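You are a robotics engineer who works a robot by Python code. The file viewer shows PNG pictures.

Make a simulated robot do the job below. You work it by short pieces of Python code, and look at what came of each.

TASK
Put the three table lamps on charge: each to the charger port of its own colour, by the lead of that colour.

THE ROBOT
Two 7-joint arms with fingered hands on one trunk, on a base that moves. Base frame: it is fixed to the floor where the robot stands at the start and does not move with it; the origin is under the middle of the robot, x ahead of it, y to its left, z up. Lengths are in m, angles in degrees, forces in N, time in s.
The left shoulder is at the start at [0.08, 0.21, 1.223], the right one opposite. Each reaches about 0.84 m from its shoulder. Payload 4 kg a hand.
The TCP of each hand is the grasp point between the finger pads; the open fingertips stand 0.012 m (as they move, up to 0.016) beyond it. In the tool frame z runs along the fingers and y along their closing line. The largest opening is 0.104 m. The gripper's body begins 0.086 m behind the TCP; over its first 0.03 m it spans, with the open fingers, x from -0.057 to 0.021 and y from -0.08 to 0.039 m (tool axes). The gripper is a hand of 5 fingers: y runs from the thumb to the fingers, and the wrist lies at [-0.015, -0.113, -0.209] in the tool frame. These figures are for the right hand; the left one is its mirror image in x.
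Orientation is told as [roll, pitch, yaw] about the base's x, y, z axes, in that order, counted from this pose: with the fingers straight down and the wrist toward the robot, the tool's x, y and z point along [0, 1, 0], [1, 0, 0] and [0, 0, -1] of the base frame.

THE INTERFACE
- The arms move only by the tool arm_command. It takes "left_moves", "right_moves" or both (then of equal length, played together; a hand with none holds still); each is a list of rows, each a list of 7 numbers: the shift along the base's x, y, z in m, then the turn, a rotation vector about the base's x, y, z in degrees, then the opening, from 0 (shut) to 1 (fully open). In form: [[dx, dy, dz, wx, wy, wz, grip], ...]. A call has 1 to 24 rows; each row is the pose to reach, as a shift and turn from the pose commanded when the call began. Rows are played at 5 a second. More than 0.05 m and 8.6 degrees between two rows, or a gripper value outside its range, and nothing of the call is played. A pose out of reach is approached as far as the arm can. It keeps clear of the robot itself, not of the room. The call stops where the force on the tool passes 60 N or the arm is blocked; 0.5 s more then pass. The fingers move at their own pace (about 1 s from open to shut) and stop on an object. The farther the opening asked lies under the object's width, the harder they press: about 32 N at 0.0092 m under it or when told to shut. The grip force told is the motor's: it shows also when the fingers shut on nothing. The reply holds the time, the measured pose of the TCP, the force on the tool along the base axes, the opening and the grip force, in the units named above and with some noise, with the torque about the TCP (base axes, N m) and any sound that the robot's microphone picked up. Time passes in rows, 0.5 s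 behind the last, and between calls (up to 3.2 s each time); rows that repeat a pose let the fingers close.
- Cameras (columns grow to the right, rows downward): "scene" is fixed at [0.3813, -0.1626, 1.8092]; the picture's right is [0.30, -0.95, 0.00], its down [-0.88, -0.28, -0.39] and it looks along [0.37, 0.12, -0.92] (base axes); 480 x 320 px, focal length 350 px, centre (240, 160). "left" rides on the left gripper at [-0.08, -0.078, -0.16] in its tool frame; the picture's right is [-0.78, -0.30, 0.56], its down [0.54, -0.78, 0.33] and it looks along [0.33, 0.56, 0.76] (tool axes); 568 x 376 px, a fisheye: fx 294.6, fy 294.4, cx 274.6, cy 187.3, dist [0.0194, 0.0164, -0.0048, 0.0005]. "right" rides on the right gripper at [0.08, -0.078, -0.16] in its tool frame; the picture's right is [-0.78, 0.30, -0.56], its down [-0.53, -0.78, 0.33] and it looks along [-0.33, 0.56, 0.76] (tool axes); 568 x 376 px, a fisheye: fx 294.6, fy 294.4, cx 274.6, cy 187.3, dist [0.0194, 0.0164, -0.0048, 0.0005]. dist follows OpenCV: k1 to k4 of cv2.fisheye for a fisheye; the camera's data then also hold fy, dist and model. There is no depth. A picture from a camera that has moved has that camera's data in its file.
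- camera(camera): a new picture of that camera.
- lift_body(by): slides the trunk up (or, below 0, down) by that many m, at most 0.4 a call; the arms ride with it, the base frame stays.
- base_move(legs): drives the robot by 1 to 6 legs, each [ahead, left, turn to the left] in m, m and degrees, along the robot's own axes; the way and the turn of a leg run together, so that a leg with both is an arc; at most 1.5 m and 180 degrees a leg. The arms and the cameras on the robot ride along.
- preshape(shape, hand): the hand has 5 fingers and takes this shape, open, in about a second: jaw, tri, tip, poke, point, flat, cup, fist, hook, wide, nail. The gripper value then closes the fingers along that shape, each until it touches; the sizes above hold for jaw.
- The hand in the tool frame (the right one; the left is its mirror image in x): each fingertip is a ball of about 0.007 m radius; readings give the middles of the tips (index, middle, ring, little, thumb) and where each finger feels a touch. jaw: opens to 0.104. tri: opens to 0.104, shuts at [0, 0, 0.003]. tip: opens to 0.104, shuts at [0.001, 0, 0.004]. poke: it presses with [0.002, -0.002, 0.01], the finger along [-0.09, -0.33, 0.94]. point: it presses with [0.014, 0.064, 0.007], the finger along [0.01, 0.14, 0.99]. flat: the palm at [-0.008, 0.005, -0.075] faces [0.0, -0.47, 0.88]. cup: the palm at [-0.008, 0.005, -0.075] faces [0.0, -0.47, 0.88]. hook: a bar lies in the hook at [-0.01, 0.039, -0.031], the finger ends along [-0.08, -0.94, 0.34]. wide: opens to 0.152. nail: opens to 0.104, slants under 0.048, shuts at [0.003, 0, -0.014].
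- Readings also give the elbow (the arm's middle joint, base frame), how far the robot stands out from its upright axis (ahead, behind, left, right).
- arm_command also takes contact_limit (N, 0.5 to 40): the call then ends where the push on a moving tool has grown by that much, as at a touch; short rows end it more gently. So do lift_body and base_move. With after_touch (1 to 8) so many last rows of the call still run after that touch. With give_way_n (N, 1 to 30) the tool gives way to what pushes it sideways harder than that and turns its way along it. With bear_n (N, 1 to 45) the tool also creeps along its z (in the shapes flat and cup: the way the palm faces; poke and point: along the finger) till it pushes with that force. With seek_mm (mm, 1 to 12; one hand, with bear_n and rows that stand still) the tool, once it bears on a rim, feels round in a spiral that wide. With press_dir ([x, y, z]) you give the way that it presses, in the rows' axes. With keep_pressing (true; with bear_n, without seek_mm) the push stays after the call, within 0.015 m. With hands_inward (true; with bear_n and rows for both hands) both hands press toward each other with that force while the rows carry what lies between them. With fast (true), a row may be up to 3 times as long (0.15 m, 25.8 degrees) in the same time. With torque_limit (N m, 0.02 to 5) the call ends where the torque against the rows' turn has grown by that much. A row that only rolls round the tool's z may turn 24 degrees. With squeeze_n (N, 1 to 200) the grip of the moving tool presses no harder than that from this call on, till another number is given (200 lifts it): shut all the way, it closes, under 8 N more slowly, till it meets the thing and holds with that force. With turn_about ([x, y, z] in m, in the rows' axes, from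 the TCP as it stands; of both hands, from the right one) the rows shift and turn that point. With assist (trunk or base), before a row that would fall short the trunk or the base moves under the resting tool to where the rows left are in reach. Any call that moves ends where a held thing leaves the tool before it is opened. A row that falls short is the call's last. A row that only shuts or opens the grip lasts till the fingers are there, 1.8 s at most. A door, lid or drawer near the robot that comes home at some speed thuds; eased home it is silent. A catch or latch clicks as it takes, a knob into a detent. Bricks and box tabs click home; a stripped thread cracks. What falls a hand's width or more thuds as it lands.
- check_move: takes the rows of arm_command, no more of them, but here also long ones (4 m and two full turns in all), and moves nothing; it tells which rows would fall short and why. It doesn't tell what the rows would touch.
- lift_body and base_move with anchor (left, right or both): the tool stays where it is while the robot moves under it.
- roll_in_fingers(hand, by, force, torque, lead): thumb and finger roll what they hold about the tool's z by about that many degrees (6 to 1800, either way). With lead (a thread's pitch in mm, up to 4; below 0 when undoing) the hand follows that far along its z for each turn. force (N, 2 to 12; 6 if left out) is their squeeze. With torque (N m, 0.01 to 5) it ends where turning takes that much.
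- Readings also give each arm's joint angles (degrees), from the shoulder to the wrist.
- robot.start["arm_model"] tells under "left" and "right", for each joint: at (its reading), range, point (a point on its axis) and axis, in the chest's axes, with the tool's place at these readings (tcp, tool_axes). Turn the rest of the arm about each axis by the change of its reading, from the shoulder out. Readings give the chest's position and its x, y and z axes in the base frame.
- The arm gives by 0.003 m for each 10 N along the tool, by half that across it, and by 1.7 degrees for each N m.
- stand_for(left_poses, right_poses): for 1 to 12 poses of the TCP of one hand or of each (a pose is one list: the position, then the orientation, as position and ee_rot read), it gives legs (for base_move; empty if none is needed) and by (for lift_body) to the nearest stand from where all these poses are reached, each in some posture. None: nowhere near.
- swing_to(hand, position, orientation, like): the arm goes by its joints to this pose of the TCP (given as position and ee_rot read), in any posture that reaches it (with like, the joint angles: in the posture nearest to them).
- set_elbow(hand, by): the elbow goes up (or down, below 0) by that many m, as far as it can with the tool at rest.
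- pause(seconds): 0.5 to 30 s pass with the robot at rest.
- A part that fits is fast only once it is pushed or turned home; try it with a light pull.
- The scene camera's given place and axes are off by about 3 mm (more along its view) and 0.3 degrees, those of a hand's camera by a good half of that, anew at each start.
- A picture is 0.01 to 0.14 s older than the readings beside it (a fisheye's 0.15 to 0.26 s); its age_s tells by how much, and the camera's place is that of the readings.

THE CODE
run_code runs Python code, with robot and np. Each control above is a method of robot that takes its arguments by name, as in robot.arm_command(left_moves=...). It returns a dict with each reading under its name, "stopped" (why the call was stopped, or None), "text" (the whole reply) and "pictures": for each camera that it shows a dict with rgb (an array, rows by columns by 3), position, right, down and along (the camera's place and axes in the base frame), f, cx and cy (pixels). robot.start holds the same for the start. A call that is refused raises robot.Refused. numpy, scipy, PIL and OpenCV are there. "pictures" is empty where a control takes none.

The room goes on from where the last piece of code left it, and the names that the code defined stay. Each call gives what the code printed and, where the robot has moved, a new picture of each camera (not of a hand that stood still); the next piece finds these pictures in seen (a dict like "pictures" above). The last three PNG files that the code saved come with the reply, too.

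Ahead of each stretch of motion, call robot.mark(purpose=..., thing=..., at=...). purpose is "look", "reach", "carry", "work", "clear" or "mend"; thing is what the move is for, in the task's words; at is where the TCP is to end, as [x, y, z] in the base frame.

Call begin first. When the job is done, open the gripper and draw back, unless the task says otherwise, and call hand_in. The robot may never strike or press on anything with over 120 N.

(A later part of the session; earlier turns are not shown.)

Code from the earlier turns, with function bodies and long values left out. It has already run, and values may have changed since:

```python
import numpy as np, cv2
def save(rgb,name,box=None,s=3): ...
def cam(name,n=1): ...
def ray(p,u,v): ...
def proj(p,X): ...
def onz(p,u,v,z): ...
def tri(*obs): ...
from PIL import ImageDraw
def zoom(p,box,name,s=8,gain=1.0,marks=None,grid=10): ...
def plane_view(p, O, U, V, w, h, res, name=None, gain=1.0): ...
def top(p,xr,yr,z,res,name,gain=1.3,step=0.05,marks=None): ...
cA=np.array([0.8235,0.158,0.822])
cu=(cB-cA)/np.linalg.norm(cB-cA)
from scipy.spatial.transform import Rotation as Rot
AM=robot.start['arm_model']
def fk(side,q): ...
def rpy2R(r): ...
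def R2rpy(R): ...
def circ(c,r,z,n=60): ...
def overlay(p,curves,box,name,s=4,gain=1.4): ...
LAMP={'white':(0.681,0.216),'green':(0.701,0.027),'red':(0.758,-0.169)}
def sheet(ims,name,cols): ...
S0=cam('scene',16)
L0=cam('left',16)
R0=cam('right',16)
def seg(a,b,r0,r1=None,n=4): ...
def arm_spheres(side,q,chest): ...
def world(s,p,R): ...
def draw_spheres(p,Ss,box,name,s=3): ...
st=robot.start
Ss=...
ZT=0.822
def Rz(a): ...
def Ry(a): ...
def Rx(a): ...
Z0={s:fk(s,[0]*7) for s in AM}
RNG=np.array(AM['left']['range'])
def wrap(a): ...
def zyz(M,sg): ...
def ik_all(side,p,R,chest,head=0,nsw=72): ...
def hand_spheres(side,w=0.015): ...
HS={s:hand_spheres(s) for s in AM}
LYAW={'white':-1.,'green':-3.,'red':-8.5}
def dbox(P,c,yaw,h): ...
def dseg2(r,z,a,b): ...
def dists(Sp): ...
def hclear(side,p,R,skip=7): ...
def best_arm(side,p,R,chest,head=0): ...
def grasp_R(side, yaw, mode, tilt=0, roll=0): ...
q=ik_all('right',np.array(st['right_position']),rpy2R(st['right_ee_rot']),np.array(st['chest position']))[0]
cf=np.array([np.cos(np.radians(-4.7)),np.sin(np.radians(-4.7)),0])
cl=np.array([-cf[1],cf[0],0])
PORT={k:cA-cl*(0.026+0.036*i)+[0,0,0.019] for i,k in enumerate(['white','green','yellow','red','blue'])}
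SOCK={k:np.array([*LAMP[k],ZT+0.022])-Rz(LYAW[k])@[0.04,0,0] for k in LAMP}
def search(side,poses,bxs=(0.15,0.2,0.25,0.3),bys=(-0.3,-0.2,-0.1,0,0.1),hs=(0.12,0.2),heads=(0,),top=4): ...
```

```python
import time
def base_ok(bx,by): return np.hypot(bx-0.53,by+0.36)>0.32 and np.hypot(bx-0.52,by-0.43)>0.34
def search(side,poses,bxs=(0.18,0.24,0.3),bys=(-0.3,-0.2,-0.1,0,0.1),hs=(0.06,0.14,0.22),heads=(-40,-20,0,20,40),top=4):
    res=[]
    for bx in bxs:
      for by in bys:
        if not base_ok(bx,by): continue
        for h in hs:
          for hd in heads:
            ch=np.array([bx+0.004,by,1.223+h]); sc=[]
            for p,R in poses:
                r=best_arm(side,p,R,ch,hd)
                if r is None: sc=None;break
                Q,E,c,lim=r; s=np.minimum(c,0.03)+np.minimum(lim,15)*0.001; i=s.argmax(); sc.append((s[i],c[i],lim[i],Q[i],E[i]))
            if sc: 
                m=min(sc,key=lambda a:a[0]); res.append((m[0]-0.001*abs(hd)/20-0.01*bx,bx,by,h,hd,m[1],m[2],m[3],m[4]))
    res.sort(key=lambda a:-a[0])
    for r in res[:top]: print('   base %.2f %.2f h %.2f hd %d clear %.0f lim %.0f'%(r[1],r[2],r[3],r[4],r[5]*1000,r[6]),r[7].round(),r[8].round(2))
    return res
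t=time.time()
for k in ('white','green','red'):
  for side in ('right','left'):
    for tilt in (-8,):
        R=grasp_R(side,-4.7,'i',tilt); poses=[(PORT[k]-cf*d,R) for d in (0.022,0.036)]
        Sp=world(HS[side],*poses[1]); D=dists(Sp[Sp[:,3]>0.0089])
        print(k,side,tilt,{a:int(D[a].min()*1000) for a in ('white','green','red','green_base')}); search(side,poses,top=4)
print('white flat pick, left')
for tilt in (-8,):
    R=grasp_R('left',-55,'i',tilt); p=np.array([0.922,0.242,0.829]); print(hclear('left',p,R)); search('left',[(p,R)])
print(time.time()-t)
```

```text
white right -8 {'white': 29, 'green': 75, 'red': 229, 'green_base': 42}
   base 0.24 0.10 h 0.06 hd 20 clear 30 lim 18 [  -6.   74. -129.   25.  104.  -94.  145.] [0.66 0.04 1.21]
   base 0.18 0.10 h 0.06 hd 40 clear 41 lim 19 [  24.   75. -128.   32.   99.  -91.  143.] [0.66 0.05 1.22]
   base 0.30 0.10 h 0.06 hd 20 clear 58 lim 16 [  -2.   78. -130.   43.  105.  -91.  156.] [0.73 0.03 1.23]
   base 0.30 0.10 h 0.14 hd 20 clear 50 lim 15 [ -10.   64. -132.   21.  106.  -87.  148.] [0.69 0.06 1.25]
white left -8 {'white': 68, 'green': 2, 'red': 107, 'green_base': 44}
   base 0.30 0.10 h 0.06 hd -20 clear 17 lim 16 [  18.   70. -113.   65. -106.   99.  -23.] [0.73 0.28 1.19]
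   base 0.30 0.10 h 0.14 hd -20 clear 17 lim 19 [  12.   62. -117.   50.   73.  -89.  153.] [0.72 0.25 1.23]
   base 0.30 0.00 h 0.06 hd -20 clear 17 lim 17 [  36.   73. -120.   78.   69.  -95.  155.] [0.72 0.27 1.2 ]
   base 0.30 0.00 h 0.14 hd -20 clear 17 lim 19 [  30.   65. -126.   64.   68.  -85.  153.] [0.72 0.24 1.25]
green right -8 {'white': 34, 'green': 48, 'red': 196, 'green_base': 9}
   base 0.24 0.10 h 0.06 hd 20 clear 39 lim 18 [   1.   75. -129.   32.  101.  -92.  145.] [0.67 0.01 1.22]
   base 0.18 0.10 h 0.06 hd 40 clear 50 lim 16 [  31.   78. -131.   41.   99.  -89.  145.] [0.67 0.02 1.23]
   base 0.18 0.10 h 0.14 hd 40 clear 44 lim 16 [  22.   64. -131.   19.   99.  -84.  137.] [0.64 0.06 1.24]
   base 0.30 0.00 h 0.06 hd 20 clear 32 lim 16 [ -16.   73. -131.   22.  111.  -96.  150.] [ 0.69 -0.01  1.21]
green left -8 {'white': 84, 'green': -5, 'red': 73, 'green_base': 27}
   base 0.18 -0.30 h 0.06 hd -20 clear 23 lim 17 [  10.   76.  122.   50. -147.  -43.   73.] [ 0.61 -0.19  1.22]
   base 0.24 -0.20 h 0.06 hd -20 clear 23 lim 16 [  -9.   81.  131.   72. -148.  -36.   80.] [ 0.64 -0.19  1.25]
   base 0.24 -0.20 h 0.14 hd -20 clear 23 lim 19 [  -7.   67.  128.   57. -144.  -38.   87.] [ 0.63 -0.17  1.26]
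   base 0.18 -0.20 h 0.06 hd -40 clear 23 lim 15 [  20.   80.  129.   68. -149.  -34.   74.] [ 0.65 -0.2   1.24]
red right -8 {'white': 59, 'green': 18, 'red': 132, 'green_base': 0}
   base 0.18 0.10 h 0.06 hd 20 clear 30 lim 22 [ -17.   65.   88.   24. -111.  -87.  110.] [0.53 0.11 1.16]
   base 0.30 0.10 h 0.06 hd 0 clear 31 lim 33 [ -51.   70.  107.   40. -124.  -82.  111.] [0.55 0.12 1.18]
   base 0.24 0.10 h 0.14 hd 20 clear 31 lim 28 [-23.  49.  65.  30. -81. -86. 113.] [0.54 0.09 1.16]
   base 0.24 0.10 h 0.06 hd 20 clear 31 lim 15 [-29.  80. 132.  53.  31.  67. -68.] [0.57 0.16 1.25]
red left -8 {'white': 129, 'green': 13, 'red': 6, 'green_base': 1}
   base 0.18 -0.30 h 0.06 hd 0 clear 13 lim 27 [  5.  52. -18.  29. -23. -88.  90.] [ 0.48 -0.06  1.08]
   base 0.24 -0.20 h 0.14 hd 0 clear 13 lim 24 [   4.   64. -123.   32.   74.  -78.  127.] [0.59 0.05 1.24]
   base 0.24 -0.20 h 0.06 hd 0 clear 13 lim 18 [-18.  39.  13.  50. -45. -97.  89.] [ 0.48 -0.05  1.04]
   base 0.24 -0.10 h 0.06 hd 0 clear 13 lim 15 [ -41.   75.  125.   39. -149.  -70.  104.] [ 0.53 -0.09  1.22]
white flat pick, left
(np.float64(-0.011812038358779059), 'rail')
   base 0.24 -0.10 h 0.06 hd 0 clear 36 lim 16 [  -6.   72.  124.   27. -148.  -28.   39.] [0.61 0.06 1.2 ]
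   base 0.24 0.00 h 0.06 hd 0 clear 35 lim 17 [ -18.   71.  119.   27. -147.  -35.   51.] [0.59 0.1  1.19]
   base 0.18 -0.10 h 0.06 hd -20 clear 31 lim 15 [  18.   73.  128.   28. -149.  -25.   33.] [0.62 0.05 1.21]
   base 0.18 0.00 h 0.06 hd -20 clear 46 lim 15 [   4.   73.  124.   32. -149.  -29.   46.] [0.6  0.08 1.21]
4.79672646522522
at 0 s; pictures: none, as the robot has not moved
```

```python
def show(nm,side,p,R,ch,hd,n=6):
    r=best_arm(side,np.array(p),R,ch,hd); hc=hclear(side,np.array(p),R)
    print(nm,side,'rpy',R2rpy(R).round(),'hand clear %.0f %s'%(hc[0]*1000,hc[1]))
    if r is None: print('    none');return
    Q,E,c,lim=r; m=(Q[:,5]<20)&(lim>3)
    idx=np.where(m)[0]
    if len(idx)==0: print('    only flipped'); idx=np.arange(len(Q))
    idx=idx[np.argsort(E[idx,2])]
    for i in idx[np.unique(np.linspace(0,len(idx)-1,n).astype(int))]: print('    ',Q[i].round(),E[i].round(2),'c %.0f'%(c[i]*1000))
ch=np.array([0.244,0.08,1.223+0.10]);hd=20
show('red barrel pick','right',[0.679,-0.076,0.833],grasp_R('right',88,'i',25),ch,hd,4)
show('red barrel pick','left',[0.679,-0.076,0.833],grasp_R('left',88,'l',35),ch,hd,4)
show('red sock','right',SOCK['red']-[0.03,0,0],grasp_R('right',-8,'i',25),ch,hd,4)
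show('red sock','left',SOCK['red']-[0.03,0,0],grasp_R('left',-8,'l',35),ch,hd,4)
show('red flat pick','right',[0.641,-0.072,0.833],grasp_R('right',88,'i',-8),ch,hd,4)
show('red port','right',PORT['red']-0.03*cf,grasp_R('right',-4.7,'i',-8),ch,hd,6)
show('green flat pick','right',[0.577,-0.315,0.833],grasp_R('right',165,'i',-8),ch,hd,4)
show('green port','right',PORT['green']-0.03*cf,grasp_R('right',-4.7,'i',-8),ch,hd,6)
show('green barrel pick','right',[0.587,-0.277,0.833],grasp_R('right',165,'i',25),ch,hd,4)
show('green sock','right',SOCK['green']-[0.03,0,0],grasp_R('right',-3,'i',25),ch,hd,4)
```

```text
red barrel pick right rpy [25.  0. -2.] hand clear 9 red_base
     [ 44. -17.   1.  98.  40. -58. -29.] [ 0.29 -0.05  1.04] c 109
     [-23. -28.  41.  98.  47. -40.  -4.] [ 0.27 -0.19  1.07] c 109
     [-55. -47.  44.  98.  36. -21.  34.] [ 0.32 -0.31  1.13] c 109
     [ 103.   61. -143.   98.  -14.  -16.  108.] [ 0.41 -0.36  1.19] c 109
red barrel pick left rpy [35.  0. -2.] hand clear 10 table
    none
red sock right rpy [ 25.   0. -98.] hand clear 21 table
     [  8. -11.  -2.  96. -44. -81. 126.] [ 0.31 -0.11  1.03] c 35
     [-77. -29.  53.  96. -17. -96. 151.] [ 0.39 -0.24  1.07] c 35
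     [-75.  41. 128.  96. -74. -43. 100.] [0.35 0.11 1.11] c 35
     [-43.  68. 143.  96.  67.   6. -75.] [0.51 0.17 1.23] c 35
red sock left rpy [ 35.   0. -98.] hand clear 15 red_base
     [-65.  45.   3.  27.  27. -27. -88.] [0.39 0.16 1.1 ] c 38
     [-49.  52. -66.  27.  64. -18. -63.] [0.45 0.21 1.13] c 38
     [ -48.   60. -101.   27.  -90.   10.  124.] [0.48 0.2  1.18] c 38
     [ -54.   69. -142.   27.   34.    4.   44.] [0.49 0.15 1.23] c 38
red flat pick right rpy [-8.  0. -2.] hand clear 12 table
     [  7. -27.  -1. 109. -21. -49.  22.] [ 0.24 -0.13  1.07] c 110
     [-42. -33.  25. 109. -21. -58.  51.] [ 0.3  -0.24  1.08] c 110
     [ 84. -44. -33. 109.  -5. -37. -42.] [0.28 0.1  1.12] c 110
     [-102.  -59.   33.  109.   -7.  -71.  103.] [ 0.52 -0.32  1.18] c 110
red port right rpy [ -8.   0. -95.] hand clear 5 charger
     [ -10.   40.    3.   40.  -29. -106.  118.] [ 0.54 -0.    1.08] c -21
     [ -22.   43.   36.   40.  -54. -100.  112.] [0.52 0.05 1.09] c 4
     [  13.   50.  -65.   40.   28. -106.  137.] [ 0.61 -0.08  1.12] c -47
     [ -32.   60.   94.   40. -107.  -82.  109.] [0.53 0.13 1.17] c 25
     [  12.   68. -117.   40.   82.  -91.  148.] [ 0.67 -0.07  1.22] c 8
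     [   5.   76. -143.   40.  110.  -81.  147.] [ 0.68 -0.03  1.27] c 34
green flat pick right rpy [-8.  0. 75.] hand clear 12 table
     [  93.   16.   -9.   73.   33. -111. -137.] [ 0.4  -0.15  1.03] c 173
     [ -46.  -33.  100.   73.   69.  -93. -122.] [ 0.3  -0.23  1.07] c 184
     [ -49.  -57.   70.   73.  101.  -70. -119.] [ 0.28 -0.32  1.16] c 184
     [ 59.  80. 143.  73. -95. -74. 167.] [ 0.63 -0.27  1.29] c 184
green port right rpy [ -8.   0. -95.] hand clear 5 charger
     [ -15.   54.   -1.   17.  -22. -100.  129.] [0.58 0.04 1.13] c 14
     [-20.  55.  32.  17. -52. -98. 126.] [0.56 0.07 1.14] c 4
     [  -7.   58.  -60.   17.   34. -100.  137.] [0.62 0.01 1.16] c 7
     [ -25.   62.   89.   17. -107.  -90.  125.] [0.56 0.11 1.18] c 4
     [  -7.   66. -115.   17.   89.  -93.  141.] [0.64 0.02 1.21] c 33
     [ -10.   69. -143.   17.  118.  -89.  140.] [0.64 0.04 1.23] c 40
green barrel pick right rpy [25.  0. 75.] hand clear 10 table
     [ -84.  -34.  128.   53.   55. -110. -101.] [ 0.41 -0.25  1.07] c 157
     [104.  48. -89.  53.  87. -96. -96.] [ 0.39 -0.32  1.12] c 157
     [  40.   61.  114.   53.  -83.  -98. -148.] [ 0.64 -0.16  1.18] c 79
     [  90.   74. -142.   53.  148.  -72. -108.] [ 0.48 -0.37  1.25] c 157
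green sock right rpy [ 25.   0. -93.] hand clear 21 table
     [  63.    1. -103.   87.  -37. -109.  155.] [ 0.38 -0.11  1.02] c 77
     [  27.   45. -116.   87.   30. -112. -158.] [ 0.6  -0.13  1.12] c 60
     [  15.   59. -127.   87.   52. -101. -145.] [ 0.65 -0.08  1.18] c 46
     [ -75.   75.  143.   87. -146.  -34.  157.] [0.35 0.2  1.26] c 77
at 0 s; pictures: none, as the robot has not moved
```

```python
def robust(side,poses,bxs,bys,hs,heads,top=6,q3max=60):
    res=[]
    for bx in bxs:
      for by in bys:
        if not base_ok(bx,by): continue
        for h in hs:
          for hd in heads:
            ch=np.array([bx+0.004,by,1.223+h]); sc=[]
            for p,R in poses:
                r=best_arm(side,p,R,ch,hd)
                if r is None: sc=None;break
                Q,E,c,lim=r; m=(np.abs(Q[:,2])<q3max)&(Q[:,5]<0)&(Q[:,3]>22)&(lim>4)
                if m.sum()<10: sc=None;break
                sc.append((c[m].min(),Q[m][np.abs(Q[m][:,2]).argmin()]))
            if sc: res.append((min(s[0] for s in sc),bx,by,h,hd,[s[1].round() for s in sc]))
    res.sort(key=lambda a:-a[0])
    for r in res[:top]: print('  c %.0f base %.2f %.2f h %.2f hd %d'%(r[0]*1000,*r[1:5]),r[5])
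    return res
Rp=grasp_R('right',-4.7,'i',-8)
for k in ('red','green','white'):
    print(k); robust('right',[(PORT[k]-0.03*cf,Rp)],(0.2,0.24,0.28,0.32),(-0.05,0.0,0.05,0.1,0.14),(0.1,0.14,0.18,0.22),(10,20,30,40))
print('both'); robust('right',[(PORT[k]-0.03*cf,Rp) for k in ('red','green')],(0.2,0.24,0.28,0.32),(-0.05,0.0,0.05,0.1,0.14),(0.1,0.14,0.18,0.22),(10,20,30,40))
print('white left'); r=robust('left',[(PORT['white']-0.03*cf,grasp_R('left',-4.7,'i',-10))],(0.2,0.24,0.28,0.32),(-0.3,-0.2,-0.1,-0.05,0.0,0.05,0.1),(0.1,0.14,0.18,0.22),(-40,-30,-20,-10,0))
```

```text
red
  c 11 base 0.20 0.14 h 0.22 hd 40 [array([ 24.,  35.,   3.,  25., -34., -82., 118.])]
  c 1 base 0.24 0.14 h 0.22 hd 30 [array([ 10.,  32.,   1.,  28., -31., -85., 121.])]
  c -4 base 0.20 0.14 h 0.18 hd 30 [array([ 12.,  39.,  -1.,  26., -30., -88., 118.])]
  c -4 base 0.24 0.14 h 0.22 hd 40 [array([ 24.,  24.,  -1.,  40., -31., -87., 117.])]
  c -5 base 0.28 0.14 h 0.22 hd 20 [array([ -3.,  32.,  -2.,  29., -27., -87., 125.])]
  c -8 base 0.24 0.05 h 0.22 hd 40 [array([ 12.,  34.,  -1.,  26., -26., -88., 128.])]
green
  c 9 base 0.32 0.05 h 0.22 hd 40 [array([ -4.,  28.,   3.,  34., -21., -95., 138.])]
  c 8 base 0.32 0.10 h 0.22 hd 30 [array([ -7.,  30.,  -3.,  32., -19., -94., 136.])]
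  c 7 base 0.32 0.14 h 0.22 hd 20 [array([-14.,  34.,  -2.,  26., -22., -90., 134.])]
  c 5 base 0.32 0.14 h 0.18 hd 10 [array([-24.,  41.,  -3.,  24., -21., -94., 132.])]
  c 2 base 0.32 0.10 h 0.22 hd 40 [array([  0.,  21.,   5.,  45., -24., -96., 132.])]
  c 1 base 0.32 0.10 h 0.18 hd 20 [array([-20.,  36.,   2.,  31., -23., -98., 134.])]
white
  c 8 base 0.32 0.05 h 0.22 hd 40 [array([ -6.,  36.,   1.,  22., -18., -92., 142.])]
  c -4 base 0.28 0.10 h 0.22 hd 40 [array([  4.,  35.,  -3.,  24., -19., -91., 136.])]
  c -5 base 0.28 0.05 h 0.18 hd 40 [array([ -3.,  40.,   3.,  25., -21., -97., 137.])]
  c -9 base 0.32 0.05 h 0.18 hd 40 [array([  -6.,   31.,    0.,   38.,  -18., -103.,  139.])]
  c -11 base 0.32 0.14 h 0.22 hd 30 [array([ -9.,  30.,   3.,  32., -23., -93., 134.])]
  c -11 base 0.32 0.10 h 0.22 hd 40 [array([ -1.,  26.,   1.,  37., -21., -95., 136.])]
both
  c -6 base 0.24 0.14 h 0.22 hd 40 [array([ 24.,  24.,  -1.,  40., -31., -87., 117.]), array([ 13.,  33.,   3.,  28., -30., -87., 125.])]
  c -12 base 0.28 0.14 h 0.22 hd 40 [array([ 19.,  16.,   4.,  51., -32., -89., 116.]), array([ 11.,  23.,   0.,  41., -26., -92., 126.])]
  c -14 base 0.20 0.14 h 0.18 hd 40 [array([ 26.,  30.,  -2.,  39., -31., -91., 113.]), array([ 16.,  38.,   1.,  27., -29., -91., 122.])]
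  c -15 base 0.28 0.14 h 0.22 hd 30 [array([ 10.,  23.,  -3.,  42., -27., -90., 121.]), array([ -1.,  32.,   1.,  28., -26., -89., 130.])]
  c -19 base 0.28 0.14 h 0.18 hd 40 [array([ 26.,  14.,  -7.,  62., -29., -98., 114.]), array([  11.,   21.,    1.,   53.,  -27., -100.,  122.])]
  c -20 base 0.32 0.14 h 0.22 hd 20 [array([ -7.,  23.,   1.,  42., -28., -92., 124.]), array([-14.,  34.,  -2.,  26., -22., -90., 134.])]
white left
  c -14 base 0.32 0.10 h 0.22 hd -20 [array([-17.,  34.,   0.,  26., -26., -89., 126.])]
  c -16 base 0.32 0.10 h 0.18 hd -10 [array([-27.,  41.,  -1.,  23., -25., -93., 124.])]
  c -20 base 0.20 -0.30 h 0.18 hd -40 [array([ 68.,  39.,  -2.,  25., -42., -59.,  76.])]
  c -21 base 0.28 0.10 h 0.22 hd -30 [array([ -2.,  32.,  -3.,  29., -25., -88., 123.])]
  c -22 base 0.28 0.05 h 0.22 hd -20 [array([ -7.,  36.,  -3.,  23., -27., -85., 121.])]
  c -22 base 0.32 0.10 h 0.22 hd -30 [array([ -6.,  23.,   0.,  41., -26., -93., 123.])]
at 0 s; pictures: none, as the robot has not moved
```

```python
LAMP0=dict(LAMP)
for sh in [(0,0),(-0.04,0),(-0.03,0.027),(-0.03,-0.027)]:
    LAMP['green']=(LAMP0['green'][0]+sh[0],LAMP0['green'][1]+sh[1]); print('=== shift',sh)
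    for k,side in (('red','right'),('red','left'),('green','right'),('green','left'),('white','left')):
        R=grasp_R(side,-4.7,'i',-8); p=PORT[k]-0.036*cf
        Sp=world(HS[side],p,R); D=dists(Sp[Sp[:,3]>0.0089])
        print(k,side,{a:int(D[a].min()*1000) for a in ('white','green','red','green_base')},end='')
        r=robust(side,[(p,R)],(0.2,0.26,0.32),(-0.3,-0.2,-0.1,0.0,0.07,0.14),(0.1,0.16,0.22),(0,15,30,45) if side=='right' else (0,-15,-30,-45),top=1)
        if not r: print()
LAMP.update(LAMP0)
```

```text
=== shift (0, 0)
red right {'white': 59, 'green': 18, 'red': 132, 'green_base': 0}  c 8 base 0.20 0.14 h 0.22 hd 45 [array([ 31.,  29.,   3.,  33., -34., -83., 115.])]
red left {'white': 129, 'green': 13, 'red': 6, 'green_base': 1}  c 13 base 0.20 -0.10 h 0.22 hd -30 [array([ 12.,  36.,  -1.,  23., -34., -79., 114.])]
green right {'white': 34, 'green': 48, 'red': 196, 'green_base': 9}  c 14 base 0.32 0.07 h 0.22 hd 30 [array([-13.,  34.,   2.,  26., -20., -92., 139.])]
green left {'white': 84, 'green': -5, 'red': 73, 'green_base': 27}  c 3 base 0.20 -0.30 h 0.22 hd -45 [array([ 72.,  35.,  -2.,  24., -44., -54.,  82.])]
white left {'white': 68, 'green': 2, 'red': 107, 'green_base': 44}  c -1 base 0.32 -0.10 h 0.22 hd -45 [array([-101.,  -62.,   28.,   68.,   57.,  -63.,  157.])]
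=== shift (-0.04, 0)
red right {'white': 59, 'green': 47, 'red': 132, 'green_base': 27}  c 8 base 0.20 0.14 h 0.22 hd 45 [array([ 31.,  29.,   3.,  33., -34., -83., 115.])]
red left {'white': 129, 'green': 41, 'red': 6, 'green_base': 28}  c 10 base 0.20 -0.10 h 0.22 hd -30 [array([ 12.,  36.,  -1.,  23., -34., -79., 114.])]
green right {'white': 34, 'green': 75, 'red': 196, 'green_base': 32}  c 14 base 0.32 0.07 h 0.22 hd 30 [array([-13.,  34.,   2.,  26., -20., -92., 139.])]
green left {'white': 84, 'green': 34, 'red': 73, 'green_base': 47}  c 21 base 0.20 -0.30 h 0.22 hd -45 [array([ 72.,  35.,  -2.,  24., -44., -54.,  82.])]
white left {'white': 68, 'green': 40, 'red': 107, 'green_base': 74}  c 26 base 0.32 -0.10 h 0.22 hd -45 [array([-101.,  -62.,   28.,   68.,   57.,  -63.,  157.])]
=== shift (-0.03, 0.027)
red right {'white': 59, 'green': 33, 'red': 132, 'green_base': 19}  c -10 base 0.20 0.07 h 0.22 hd 45 [array([ 23.,  36.,  -1.,  23., -28., -85., 124.])]
red left {'white': 129, 'green': 44, 'red': 6, 'green_base': 20}  c 13 base 0.20 0.00 h 0.22 hd -45 [array([ 20.,  32.,  -3.,  28., -29., -84., 119.])]
green right {'white': 34, 'green': 58, 'red': 196, 'green_base': 21}  c 8 base 0.32 0.07 h 0.22 hd 30 [array([-13.,  34.,   2.,  26., -20., -92., 139.])]
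green left {'white': 84, 'green': 27, 'red': 73, 'green_base': 29}  c 36 base 0.20 -0.30 h 0.22 hd -45 [array([ 72.,  35.,  -2.,  24., -44., -54.,  82.])]
white left {'white': 68, 'green': 27, 'red': 107, 'green_base': 48}  c 6 base 0.32 -0.10 h 0.22 hd -45 [array([-101.,  -62.,   28.,   68.,   57.,  -63.,  157.])]
=== shift (-0.03, -0.027)
red right {'white': 59, 'green': 47, 'red': 132, 'green_base': 17}  c 22 base 0.20 0.14 h 0.22 hd 45 [array([ 31.,  29.,   3.,  33., -34., -83., 115.])]
red left {'white': 129, 'green': 26, 'red': 6, 'green_base': 21}  c 4 base 0.20 -0.20 h 0.22 hd -45 [array([ 49.,  22.,  -3.,  43., -38., -73.,  95.])]
green right {'white': 34, 'green': 81, 'red': 196, 'green_base': 42}  c 19 base 0.32 0.00 h 0.22 hd 45 [array([ -3.,  32.,   3.,  29., -19., -95., 143.])]
green left {'white': 84, 'green': 27, 'red': 73, 'green_base': 61}  c -0 base 0.32 0.14 h 0.22 hd -30 [array([-15.,  33.,  -1.,  27., -21., -91., 134.])]
white left {'white': 68, 'green': 37, 'red': 107, 'green_base': 83}  c 31 base 0.32 -0.10 h 0.22 hd -45 [array([-101.,  -62.,   28.,   68.,   57.,  -63.,  157.])]
at 0 s; pictures: none, as the robot has not moved
```

```python
robot.mark(purpose='reach',thing='red lead, lamp end',at=[0.679,-0.078,0.833])
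r=robot.preshape(shape='tip',hand='right'); print(r['text'])
S1=cam('scene',6); zoom(S1,(270,200,410,320),'a.png',7,1.6)
```

```text
clock: 0.9
left_position: [0.536, 0.1424, 1.0816]
left_ee_rot: [0.1, 0.1, 0.0]
left_force: [0.2, 0.3, -0.8]
left_torque: [-0.01, 0.03, 0.01]
left_width: 0.1038
left_grip_force: 0.1
left_shape: jaw
left_fingertips: [[-0.0059, 0.0584, 0.0018], [0.0112, 0.0589, 0.0033], [0.0285, 0.0601, -0.0002], [0.0437, 0.0572, -0.0188], [0.0002, -0.0588, 0.0023]]
left_joint angles: [-5.2, 50.9, -4.6, 101.3, -2.3, -115.4, 7.6]
left_elbow: [0.2986, 0.1894, 1.0179]
right_position: [0.5039, -0.3136, 1.1343]
right_ee_rot: [0.0, 0.1, 0.0]
right_force: [0.5, -0.1, -1.2]
right_torque: [0.0, 0.01, -0.05]
right_width: 0.1035
right_grip_force: 0.0
right_shape: tip
right_fingertips: [[-0.0001, 0.057, 0.0029], [-0.0077, -0.0032, -0.0427], [-0.0253, -0.0078, -0.0503], [-0.0363, -0.0087, -0.0565], [-0.0003, -0.0595, 0.0022]]
right_joint angles: [42.3, 64.4, -26.4, 101.1, 41.5, -115.5, 11.8]
right_elbow: [0.2678, -0.3921, 1.0777]
trunk travel left (down, up): [-0.598, 0.242]
robot x, y, heading: [-0.0006, -0.0016, -0.1]
stands out: [0.611, 0.27, 0.279, 0.463]
chest position: [0.0035, -0.0014, 1.2232]
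chest axes: [[1.0, 0.0, -0.0028], [0.0, 1.0, 0.0008], [0.0028, -0.0008, 1.0]]
at 1 s; pictures: scene, a.png
```

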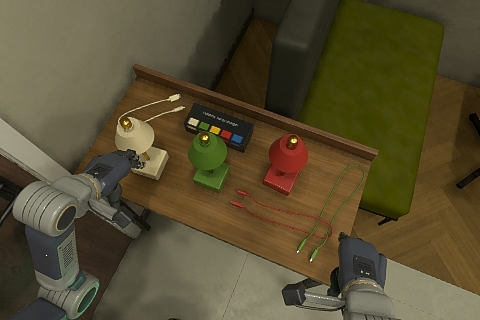

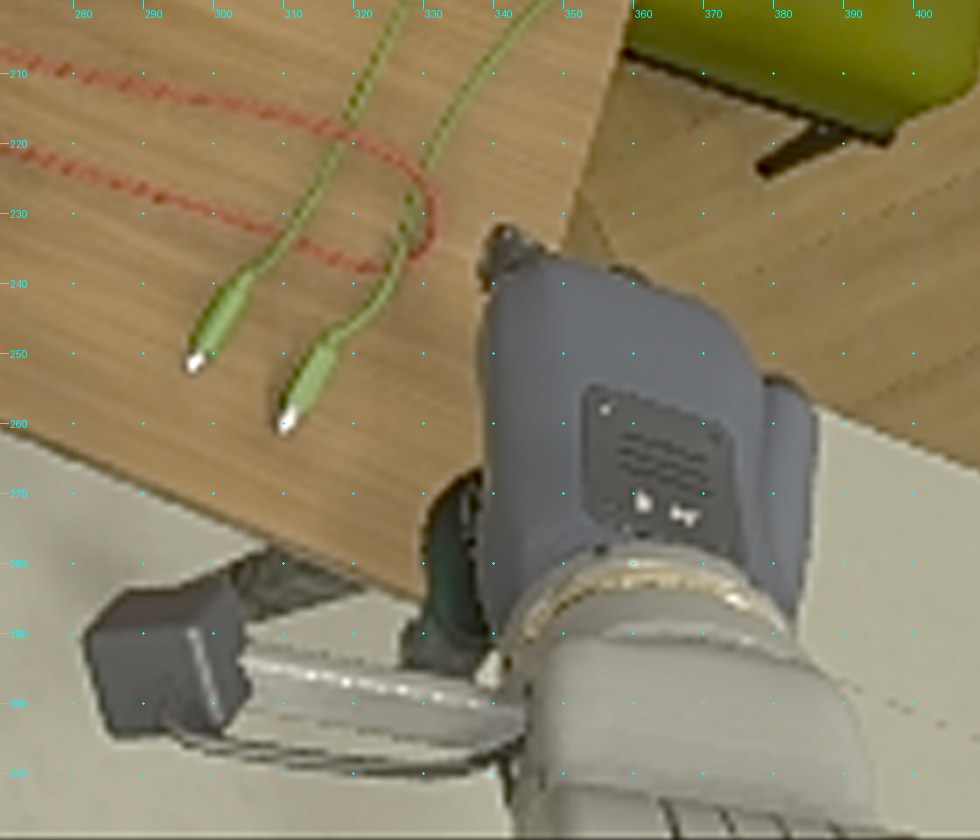

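```python
from scipy.interpolate import CubicSpline, PchipInterpolator
from scipy.spatial.transform import RotationSpline, Slerp
ST=dict(r); GR={'left':1.0,'right':1.0}
def upd(r):
    for k,v in r.items():
        if k not in('pictures',): ST[k]=v
    return r
def pose(side): return np.array(ST[side+'_position'],float),rpy2R(ST[side+'_ee_rot'])
def brief(r,sides=('right',)):
    print('stopped:',r['stopped'],'t',r['clock'])
    for s in sides: print(' ',s,r[s+'_position'],r[s+'_ee_rot'],'F',r[s+'_force'],'T',r[s+'_torque'],'w',r[s+'_width'],'gf',r[s+'_grip_force'],'\n   q',r[s+'_joint angles'],'E',r[s+'_elbow'])
    known=('clock','left_position','left_ee_rot','left_force:','left_torque','left_width','left_grip_force','left_shape','left_fingertips','left_joint','left_elbow','right_position','right_ee_rot','right_force:','right_torque','right_width','right_grip_force','right_shape','right_fingertips','right_joint','right_elbow','trunk travel','robot x','stands out','chest')
    for l in r['text'].split('\n'):
        if not l.startswith(known): print('  #',l)
def path(side,wps,n=None,vmax=0.04,wmax=7.5,ease=True,start=None):
    # wps: list of (p,R,grip); returns list of (p,R,g)
    p0,R0_=pose(side) if start is None else start[:2]
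    Ps=np.array([p0]+[np.array(w[0],float) for w in wps]); Rs=Rot.from_matrix([R0_]+[w[1] for w in wps]); Gs=np.array([GR[side] if start is None else start[2]]+[w[2] for w in wps])
    L=np.maximum(np.maximum(np.linalg.norm(np.diff(Ps,axis=0),axis=1)/vmax,np.degrees((Rs[1:]*Rs[:-1].inv()).magnitude())/wmax),0.3)
    s=np.r_[0,np.cumsum(L)]
    fp=PchipInterpolator(s,Ps); fr=Slerp(s,Rs)
    N=n or max(1,int(np.ceil(s[-1]*(1.15 if ease else 1))))
    while True:
        u=np.linspace(0,1,N+1)
        if ease: u=u-0.5*np.sin(2*np.pi*u)/(2*np.pi)*0.6
        t=np.clip(u*s[-1],0,s[-1]); P=fp(t);RR=fr(t)
        if n or (np.linalg.norm(np.diff(P,axis=0),axis=1).max()<0.048 and np.degrees((RR[1:]*RR[:-1].inv()).magnitude()).max()<8.4): break
        N+=1
    return [(P[i],RR[i].as_matrix(),float(np.clip(np.interp(t[i],s,Gs),0,1))) for i in range(1,N+1)]
def rows(side,pl,base=None):
    p0,R0_=pose(side) if base is None else base
    return [[*map(float,p-p0),*map(float,Rot.from_matrix(R@R0_.T).as_rotvec(degrees=True)),g] for p,R,g in pl]
def pclear(side,pl):
    o=[]
    for p,R,g in pl:
        Sp=world(hand_spheres(side,max(0.104*g,0.012)),p,R); D=dists(Sp); k=min(D,key=lambda k:D[k].min()); o.append('%d:%s'%(D[k].min()*1000,k[:7]))
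    print(side,len(pl),' '.join(o))
def check(**kw):
    r=robot.check_move(**{s+'_moves':rows(s,pl) for s,pl in kw.items()}); print(r['text'][:900])
def play(left=None,right=None,quiet=False,**kw):
    pls={s:pl for s,pl in (('left',left),('right',right)) if pl is not None}
    n=len(next(iter(pls.values()))); k=int(np.ceil(n/24)); m=int(np.ceil(n/k))
    for i in range(0,n,m):
        r=upd(robot.arm_command(**{s+'_moves':rows(s,pl[i:i+m]) for s,pl in pls.items()},**kw))
        for s,pl in pls.items(): GR[s]=pl[i:i+m][-1][2]
        if r['stopped']: break
    if not quiet: brief(r,tuple(pls))
    return r
def armclear(side):
    ch=np.array(ST['chest position']); H=np.array(ST['chest axes']).T
    S=arm_spheres(side,ST[side+'_joint angles'],np.zeros(3)); S[:,:3]=S[:,:3]@H.T+ch; S[:,3]-=0.008
    D=dists(S); print(side,'arm',{k:int(v.min()*1000) for k,v in D.items() if v.min()<0.08})
    D=dists(world(HS[side],*pose(side))); print(side,'hand',{k:int(v.min()*1000) for k,v in D.items() if v.min()<0.05})
Rb=grasp_R('right',88,'i',25)
plR=path('right',[([0.57,-0.16,0.99],grasp_R('right',89,'i',15),0.5),([0.645,-0.085,0.895],Rb,0.29)])
plL=path('left',[([0.52,0.25,0.96],rpy2R([0,0,0]),1.0)],n=len(plR))
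pclear('right',plR);pclear('left',plL); check(left=plL,right=plR)
```

```text
right 11 201:red 183:red 163:red 140:red 118:red 99:red 82:red 72:red 57:red 51:red 48:red
left 11 74:white 68:white 60:white 53:white 46:white 40:white 39:white 42:white 46:white 50:white 53:white
every row is in reach
left fingertips at the last pose, as now bent (base frame): [[0.576, 0.244, 0.957], [0.577, 0.261, 0.956], [0.578, 0.278, 0.96], [0.575, 0.293, 0.979], [0.459, 0.25, 0.958]]
right fingertips at the last pose, as now bent (base frame): [[0.701, -0.084, 0.893], [0.639, -0.109, 0.931], [0.634, -0.126, 0.931], [0.632, -0.139, 0.932], [0.585, -0.08, 0.894]]
at 1 s; pictures: scene
```

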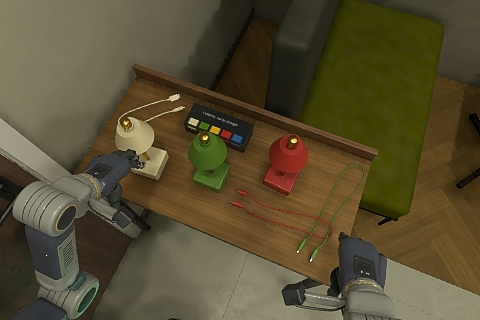

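```python
robot.mark(purpose='reach',thing='red lead, lamp end',at=[0.645,-0.085,0.895])
r=play(left=plL,right=plR)
R1=cam('right',6);L1=cam('left',6);S1=cam('scene',6)
zoom(R1,(0,0,568,376),'a.png',2,1.3,grid=40); zoom(L1,(200,0,568,260),'b.png',3,1.3,grid=20)
print(ST['right_fingertips'])
```

```text
stopped: None t 4.0
  left [0.5183, 0.251, 0.9584] [0.0, 0.1, 0.0] F [0.1, 0.9, 0.6] T [-0.02, 0.01, -0.02] w 0.1038 gf 0.0 
   q [8.2, 27.9, 1.9, 105.5, 5.2, -96.8, -7.9] E [0.2009, 0.2261, 0.9501]
  right [0.6439, -0.084, 0.8946] [24.8, -0.2, -2.3] F [0.0, 0.3, 0.5] T [-0.01, 0.01, -0.04] w 0.0261 gf 0.0 
   q [21.4, 43.5, -44.4, 70.5, 34.0, -59.2, 31.1] E [0.2568, -0.296, 0.9991]
  # left joints allow a turn about the tool's z of: [190.0, -190.0]
  # right joints allow a turn about the tool's z of: [100.0, -80.0]
[[0.0005, 0.0226, 0.0042], [-0.0089, -0.004, -0.047], [-0.025, -0.0074, -0.0546], [-0.0363, -0.0083, -0.0618], [0.0003, -0.0216, 0.003]]
at 4 s; pictures: scene, right, left, a.png, b.png
```

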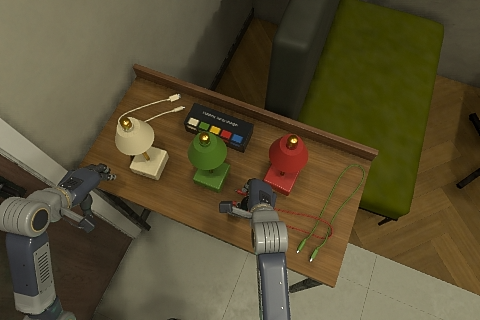

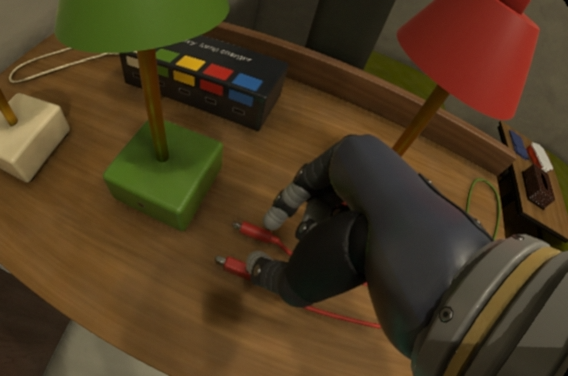

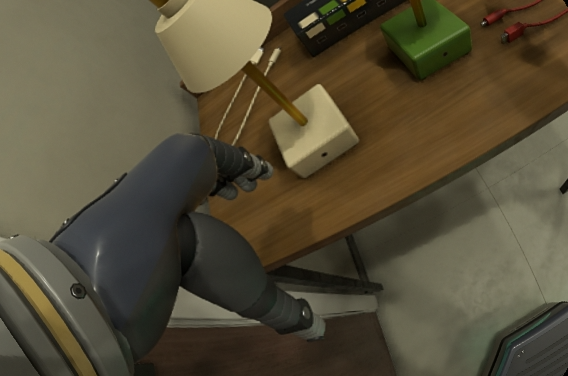

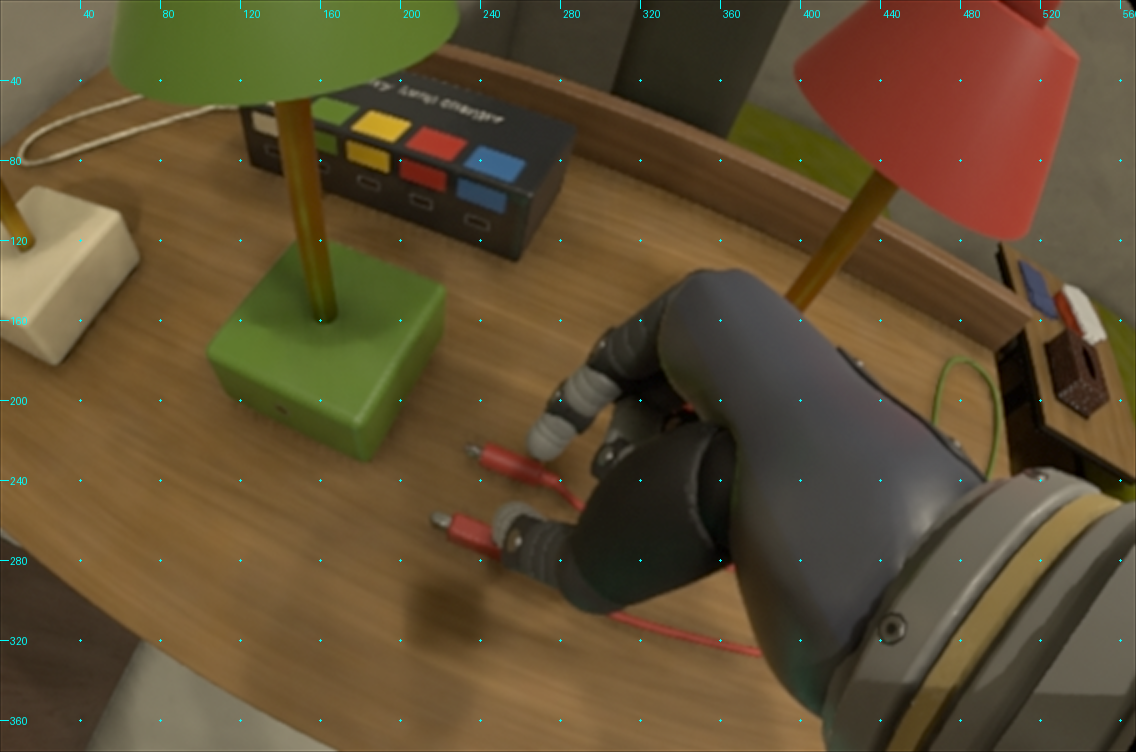

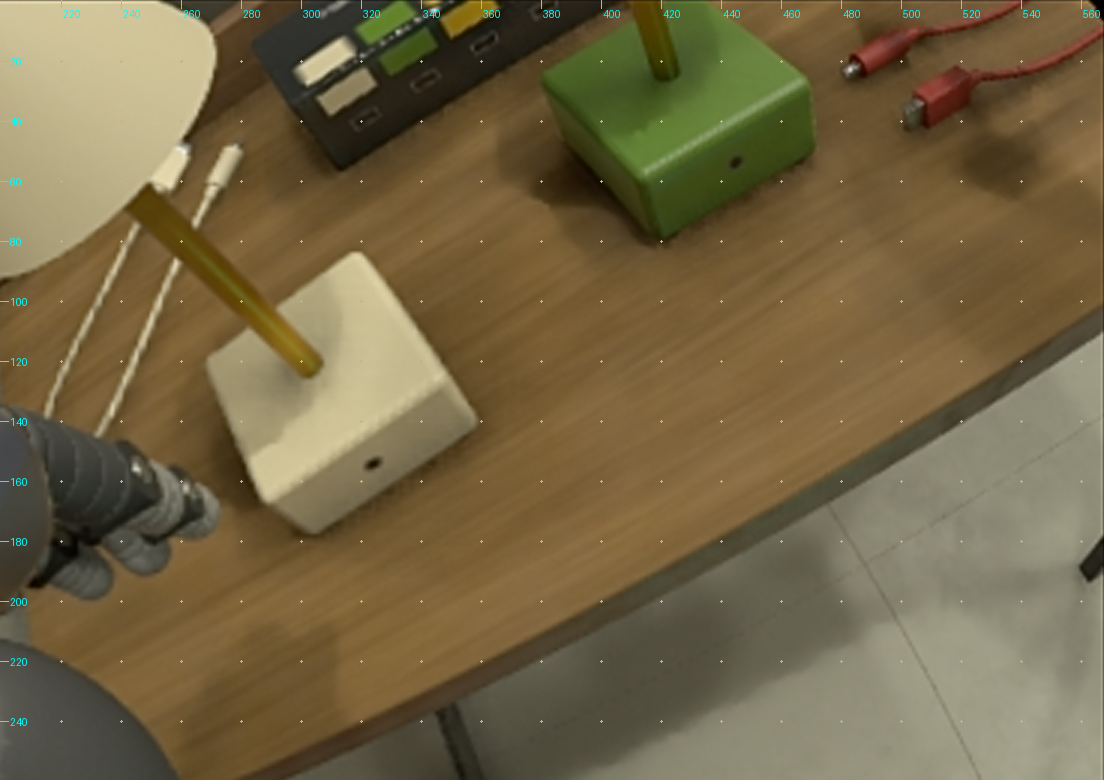

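```python
R1=cam('right',24);L1=cam('left',24)
sheet([zoom(L1,(310,0,385,50),None,12,2.0,grid=10),zoom(L1,(475,0,535,50),None,12,1.6,grid=10)],'a.png',2)
sheet([zoom(R1,(175,75,255,125),None,10,2.0,grid=10),zoom(R1,(205,215,285,280),None,10,1.6,grid=10)],'b.png',2)
a=plane_view(L1,cA-0.01*cu+[0,0,0.06],cu,[0,0,-1],1100,350,0.0002,None,2.0)
b=plane_view(R1,cA-0.01*cu+[0,0,0.06],cu,[0,0,-1],1100,350,0.0002,None,2.0)
sheet([a,b],'c.png',1)
```

```text
at 4 s; pictures: a.png, b.png, c.png
```

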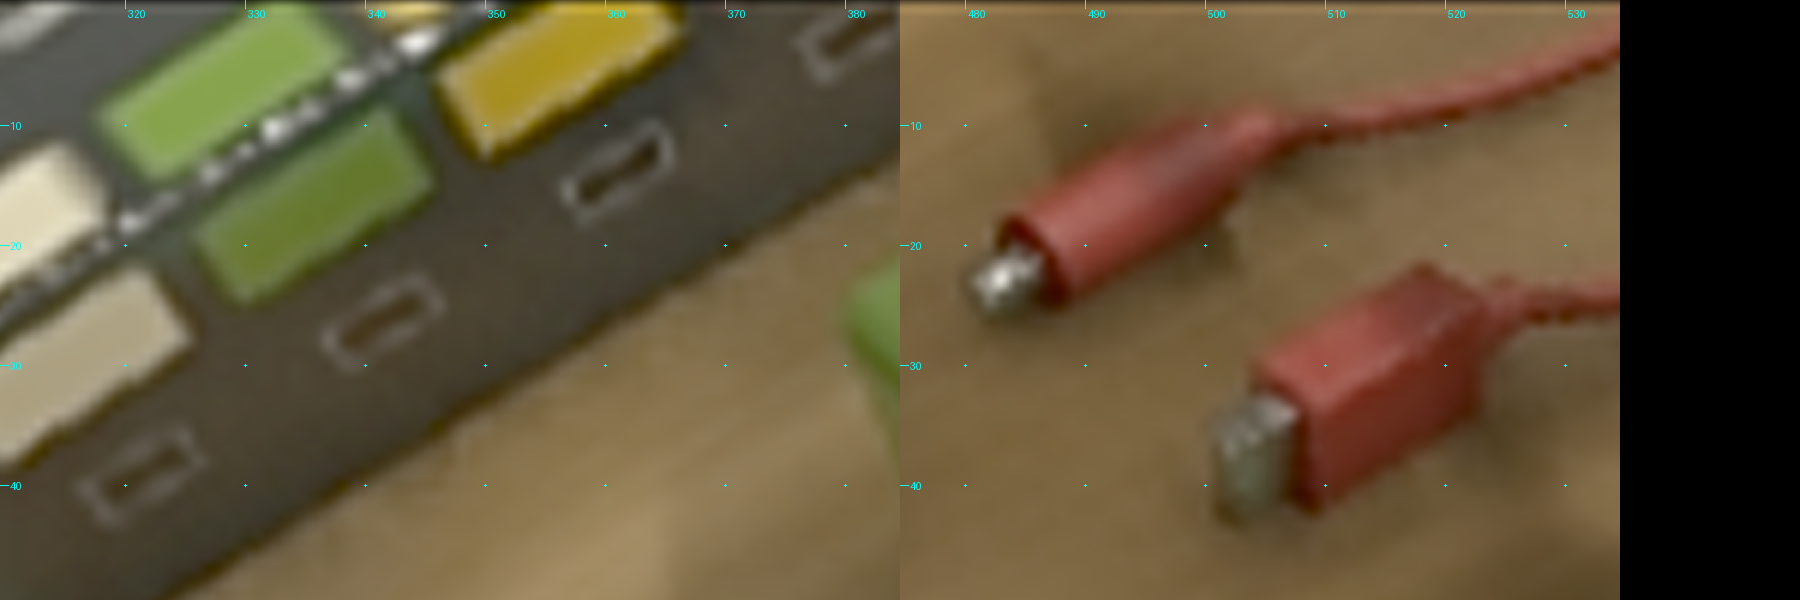

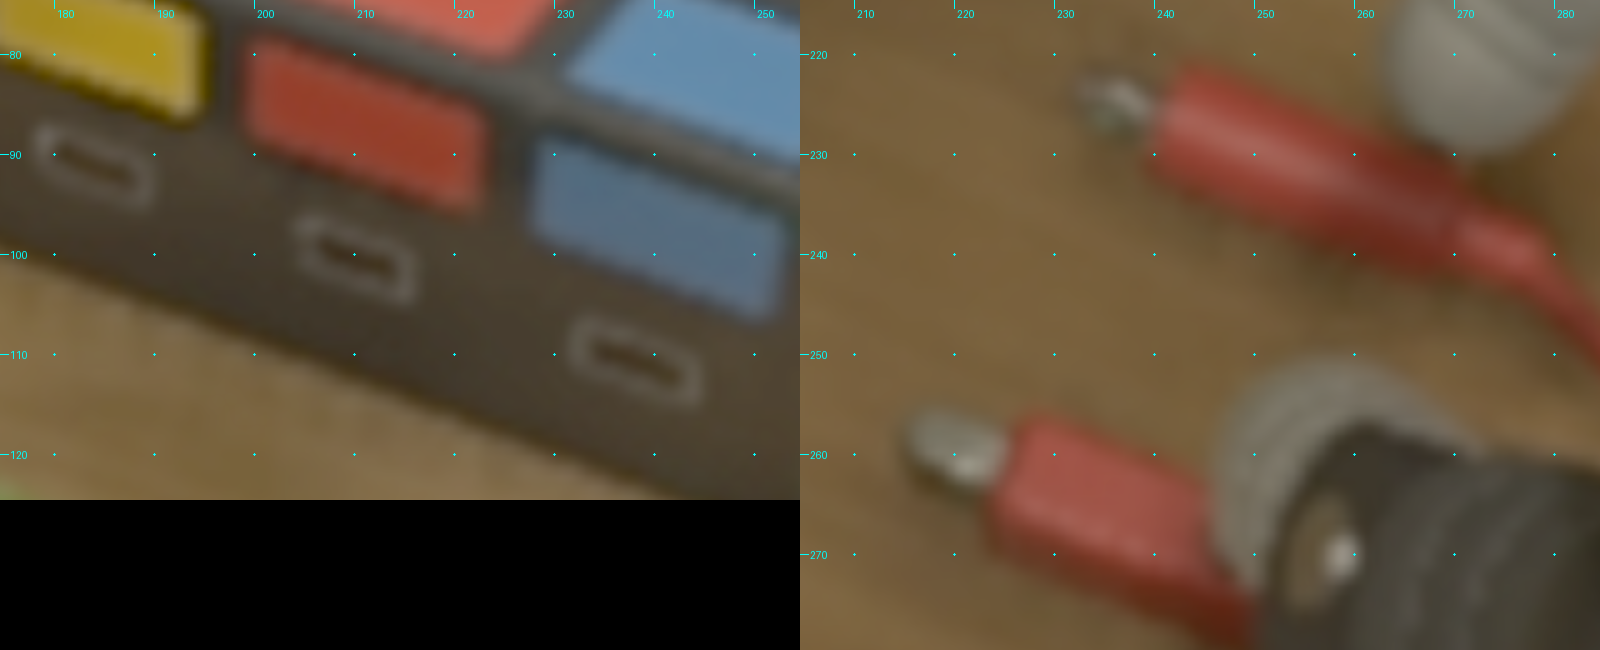

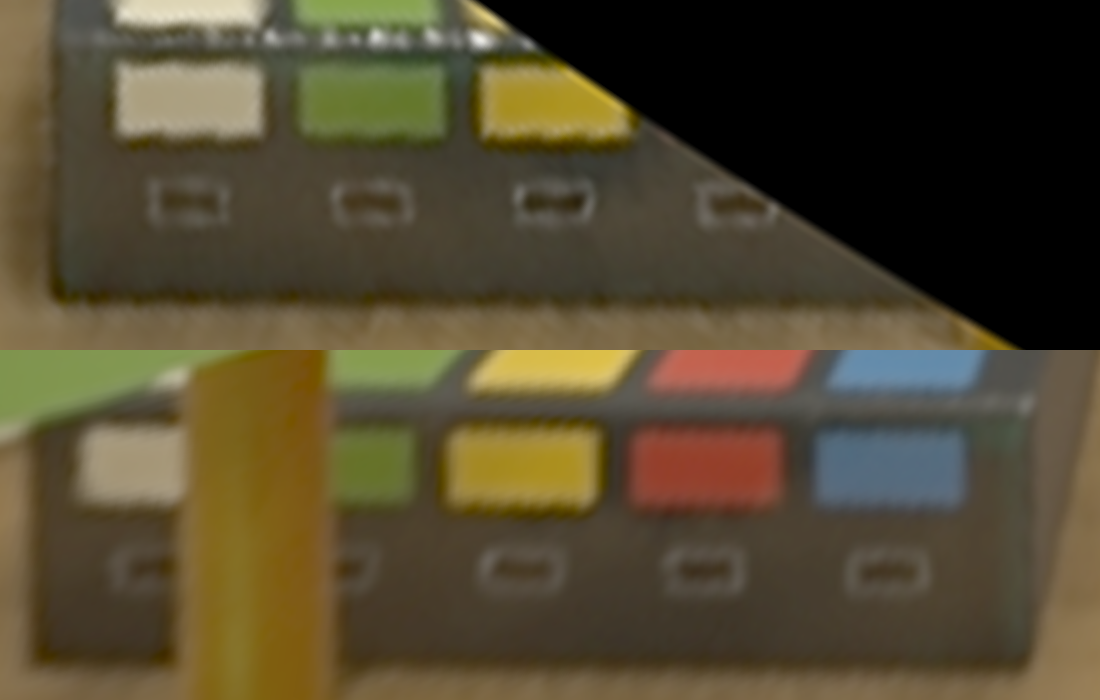

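```python
from scipy import ndimage as ndi
for p,n in ((S0,'scene'),(S1,'scene'),(L0,'left'),(L1,'left'),(R0,'right'),(R1,'right')): p['name']=n
_cam=cam
def cam(name,n=8):
    p=_cam(name,n); p['name']=name
    if name!='scene': p['tool']=pose(name)
    return p
UP=np.array([0,0,1.])
def patch(p,X,U,V,w,h,res=0.0002):
    nw,nh=int(w/res),int(h/res); O=np.array(X)-U*res*(nw-1)/2-V*res*(nh-1)/2
    return np.array(plane_view(p,O,U,V,nw,nh,res)).astype(float),O
def label_c(p,X,U,V,w=0.034,h=0.026,res=0.0002):
    X=np.array(X,float)
    for it in range(4):
        im,O=patch(p,X,U,V,w,h,res); g=im.sum(2); c=g[g.shape[0]//2-10:g.shape[0]//2+10,g.shape[1]//2-20:g.shape[1]//2+20].mean()
        col=im[g.shape[0]//2-10:g.shape[0]//2+10,g.shape[1]//2-20:g.shape[1]//2+20].mean((0,1))
        bg=np.percentile(im.reshape(-1,3),10,axis=0); a=((im-bg)@(col-bg))/((col-bg)@(col-bg))
        lab,_=ndi.label(a>0.55); m=lab==lab[g.shape[0]//2,g.shape[1]//2]
        j,i=ndi.center_of_mass(m); X=O+U*i*res+V*j*res
    return proj(p,X)[0],m.sum()*res*res*1e6
def dark_c(p,X,U,V,w=0.012,h=0.012,res=0.0001):
    X=np.array(X,float)
    for it in range(4):
        im,O=patch(p,X,U,V,w,h,res); g=ndi.gaussian_filter(im@[0.3,0.59,0.11],3); lo=g.min(); hi=np.median(g)
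        lab,_=ndi.label(g<lo+0.55*(hi-lo)); m=lab==lab[np.unravel_index(g.argmin(),g.shape)]
        j,i=ndi.center_of_mass(m*(lo+0.55*(hi-lo)-g)); X=O+U*i*res+V*j*res
    return proj(p,X)[0],m.sum()*res*res*1e6
OBS=[]
names=['white','green','yellow','red','blue']
def add(p,nm,uv): OBS.append((p,nm,np.array(uv,float)))
for i,k in enumerate(names):
    Xt=PORT[k]+cf*0.0135+[0,0,0.0325]; Xf=PORT[k]+[0,0,0.0195]
    for p,tl,fl in ((S0,names,[]),(L0,['white'],['white']),(L1,['white'],['white','green']),(R0,['yellow','red','blue'],['yellow','red','blue']),(R1,['yellow','red','blue'],['yellow','red','blue'])):
        if k in tl: uv,a=label_c(p,Xt,-cl,-cf,0.035,0.028); add(p,'T'+k,uv); print('T',k,p['name'],uv,round(a))
        if k in fl: uv,a=label_c(p,Xf,-cl,-UP,0.035,0.021); add(p,'F'+k,uv); print('F',k,p['name'],uv,round(a))
for k,ps in (('white',[(L0,304,235),(L1,324,154)]),('green',[(L0,402,158.3),(L1,445,53.5),(R1,140.5,204.5)]),('red',[(L0,477.7,66.5),(R0,149.7,123.5)])):
    f=Rz(LYAW[k])[:,0];l=Rz(LYAW[k])[:,1]
    for p,u,v in ps:
        o,d=ray(p,u,v); X=o+d*((SOCK[k]-o)@f)/(d@f); uv,a=dark_c(p,X,-l,-UP); add(p,'S'+k,uv); print('S',k,p['name'],uv,round(a))
for p,k,uv in ((L1,'white',(321.3,39.2)),(L1,'green',(341.5,26.4)),(L1,'yellow',(361,13.8)),(R1,'yellow',(184.2,91.3)),(R1,'red',(210.3,100.6)),(R1,'blue',(238.3,110.7)),(L0,'white',(307.5,126.4)),(L0,'green',(324,115.5))): add(p,'P'+k,uv)
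```

```text
T white scene [192.9917 121.3989] 616
T white left [296.1456 111.3377] 602
F white left [302.0045 120.5437] 357
T white left [307.9178  19.9058] 598
F white left [315.1857  29.8889] 386
T green scene [203.7256 125.4737] 622
F green left [335.3387  16.7348] 395
T yellow scene [214.6033 129.5797] 598
T yellow right [98.2141 18.2509] 480
F yellow right [91.2898 25.8325] 333
T yellow right [190.32    62.3983] 614
F yellow right [183.5664  77.7692] 397
T red scene [225.5532 133.7885] 581
T red right [109.6624  27.319 ] 532
F red right [103.1095  35.2195] 329
T red right [217.6784  71.2568] 591
F red right [210.8668  86.9929] 378
T blue scene [236.6983 138.0315] 587
T blue right [122.3158  37.2773] 537
F blue right [115.8546  45.2248] 327
T blue right [247.1064  81.3334] 598
F blue right [240.3223  97.4595] 387
S white left [303.7798 234.8819] 35
S white left [323.9383 154.2197] 30
S green left [401.9384 158.6877] 23
S green left [444.8058  53.7176] 25
S green right [140.3184 204.6273] 27
S red left [477.7667  66.5705] 18
S red right [149.4239 123.7311] 24
at 4 s; pictures: none, as the robot has not moved
```

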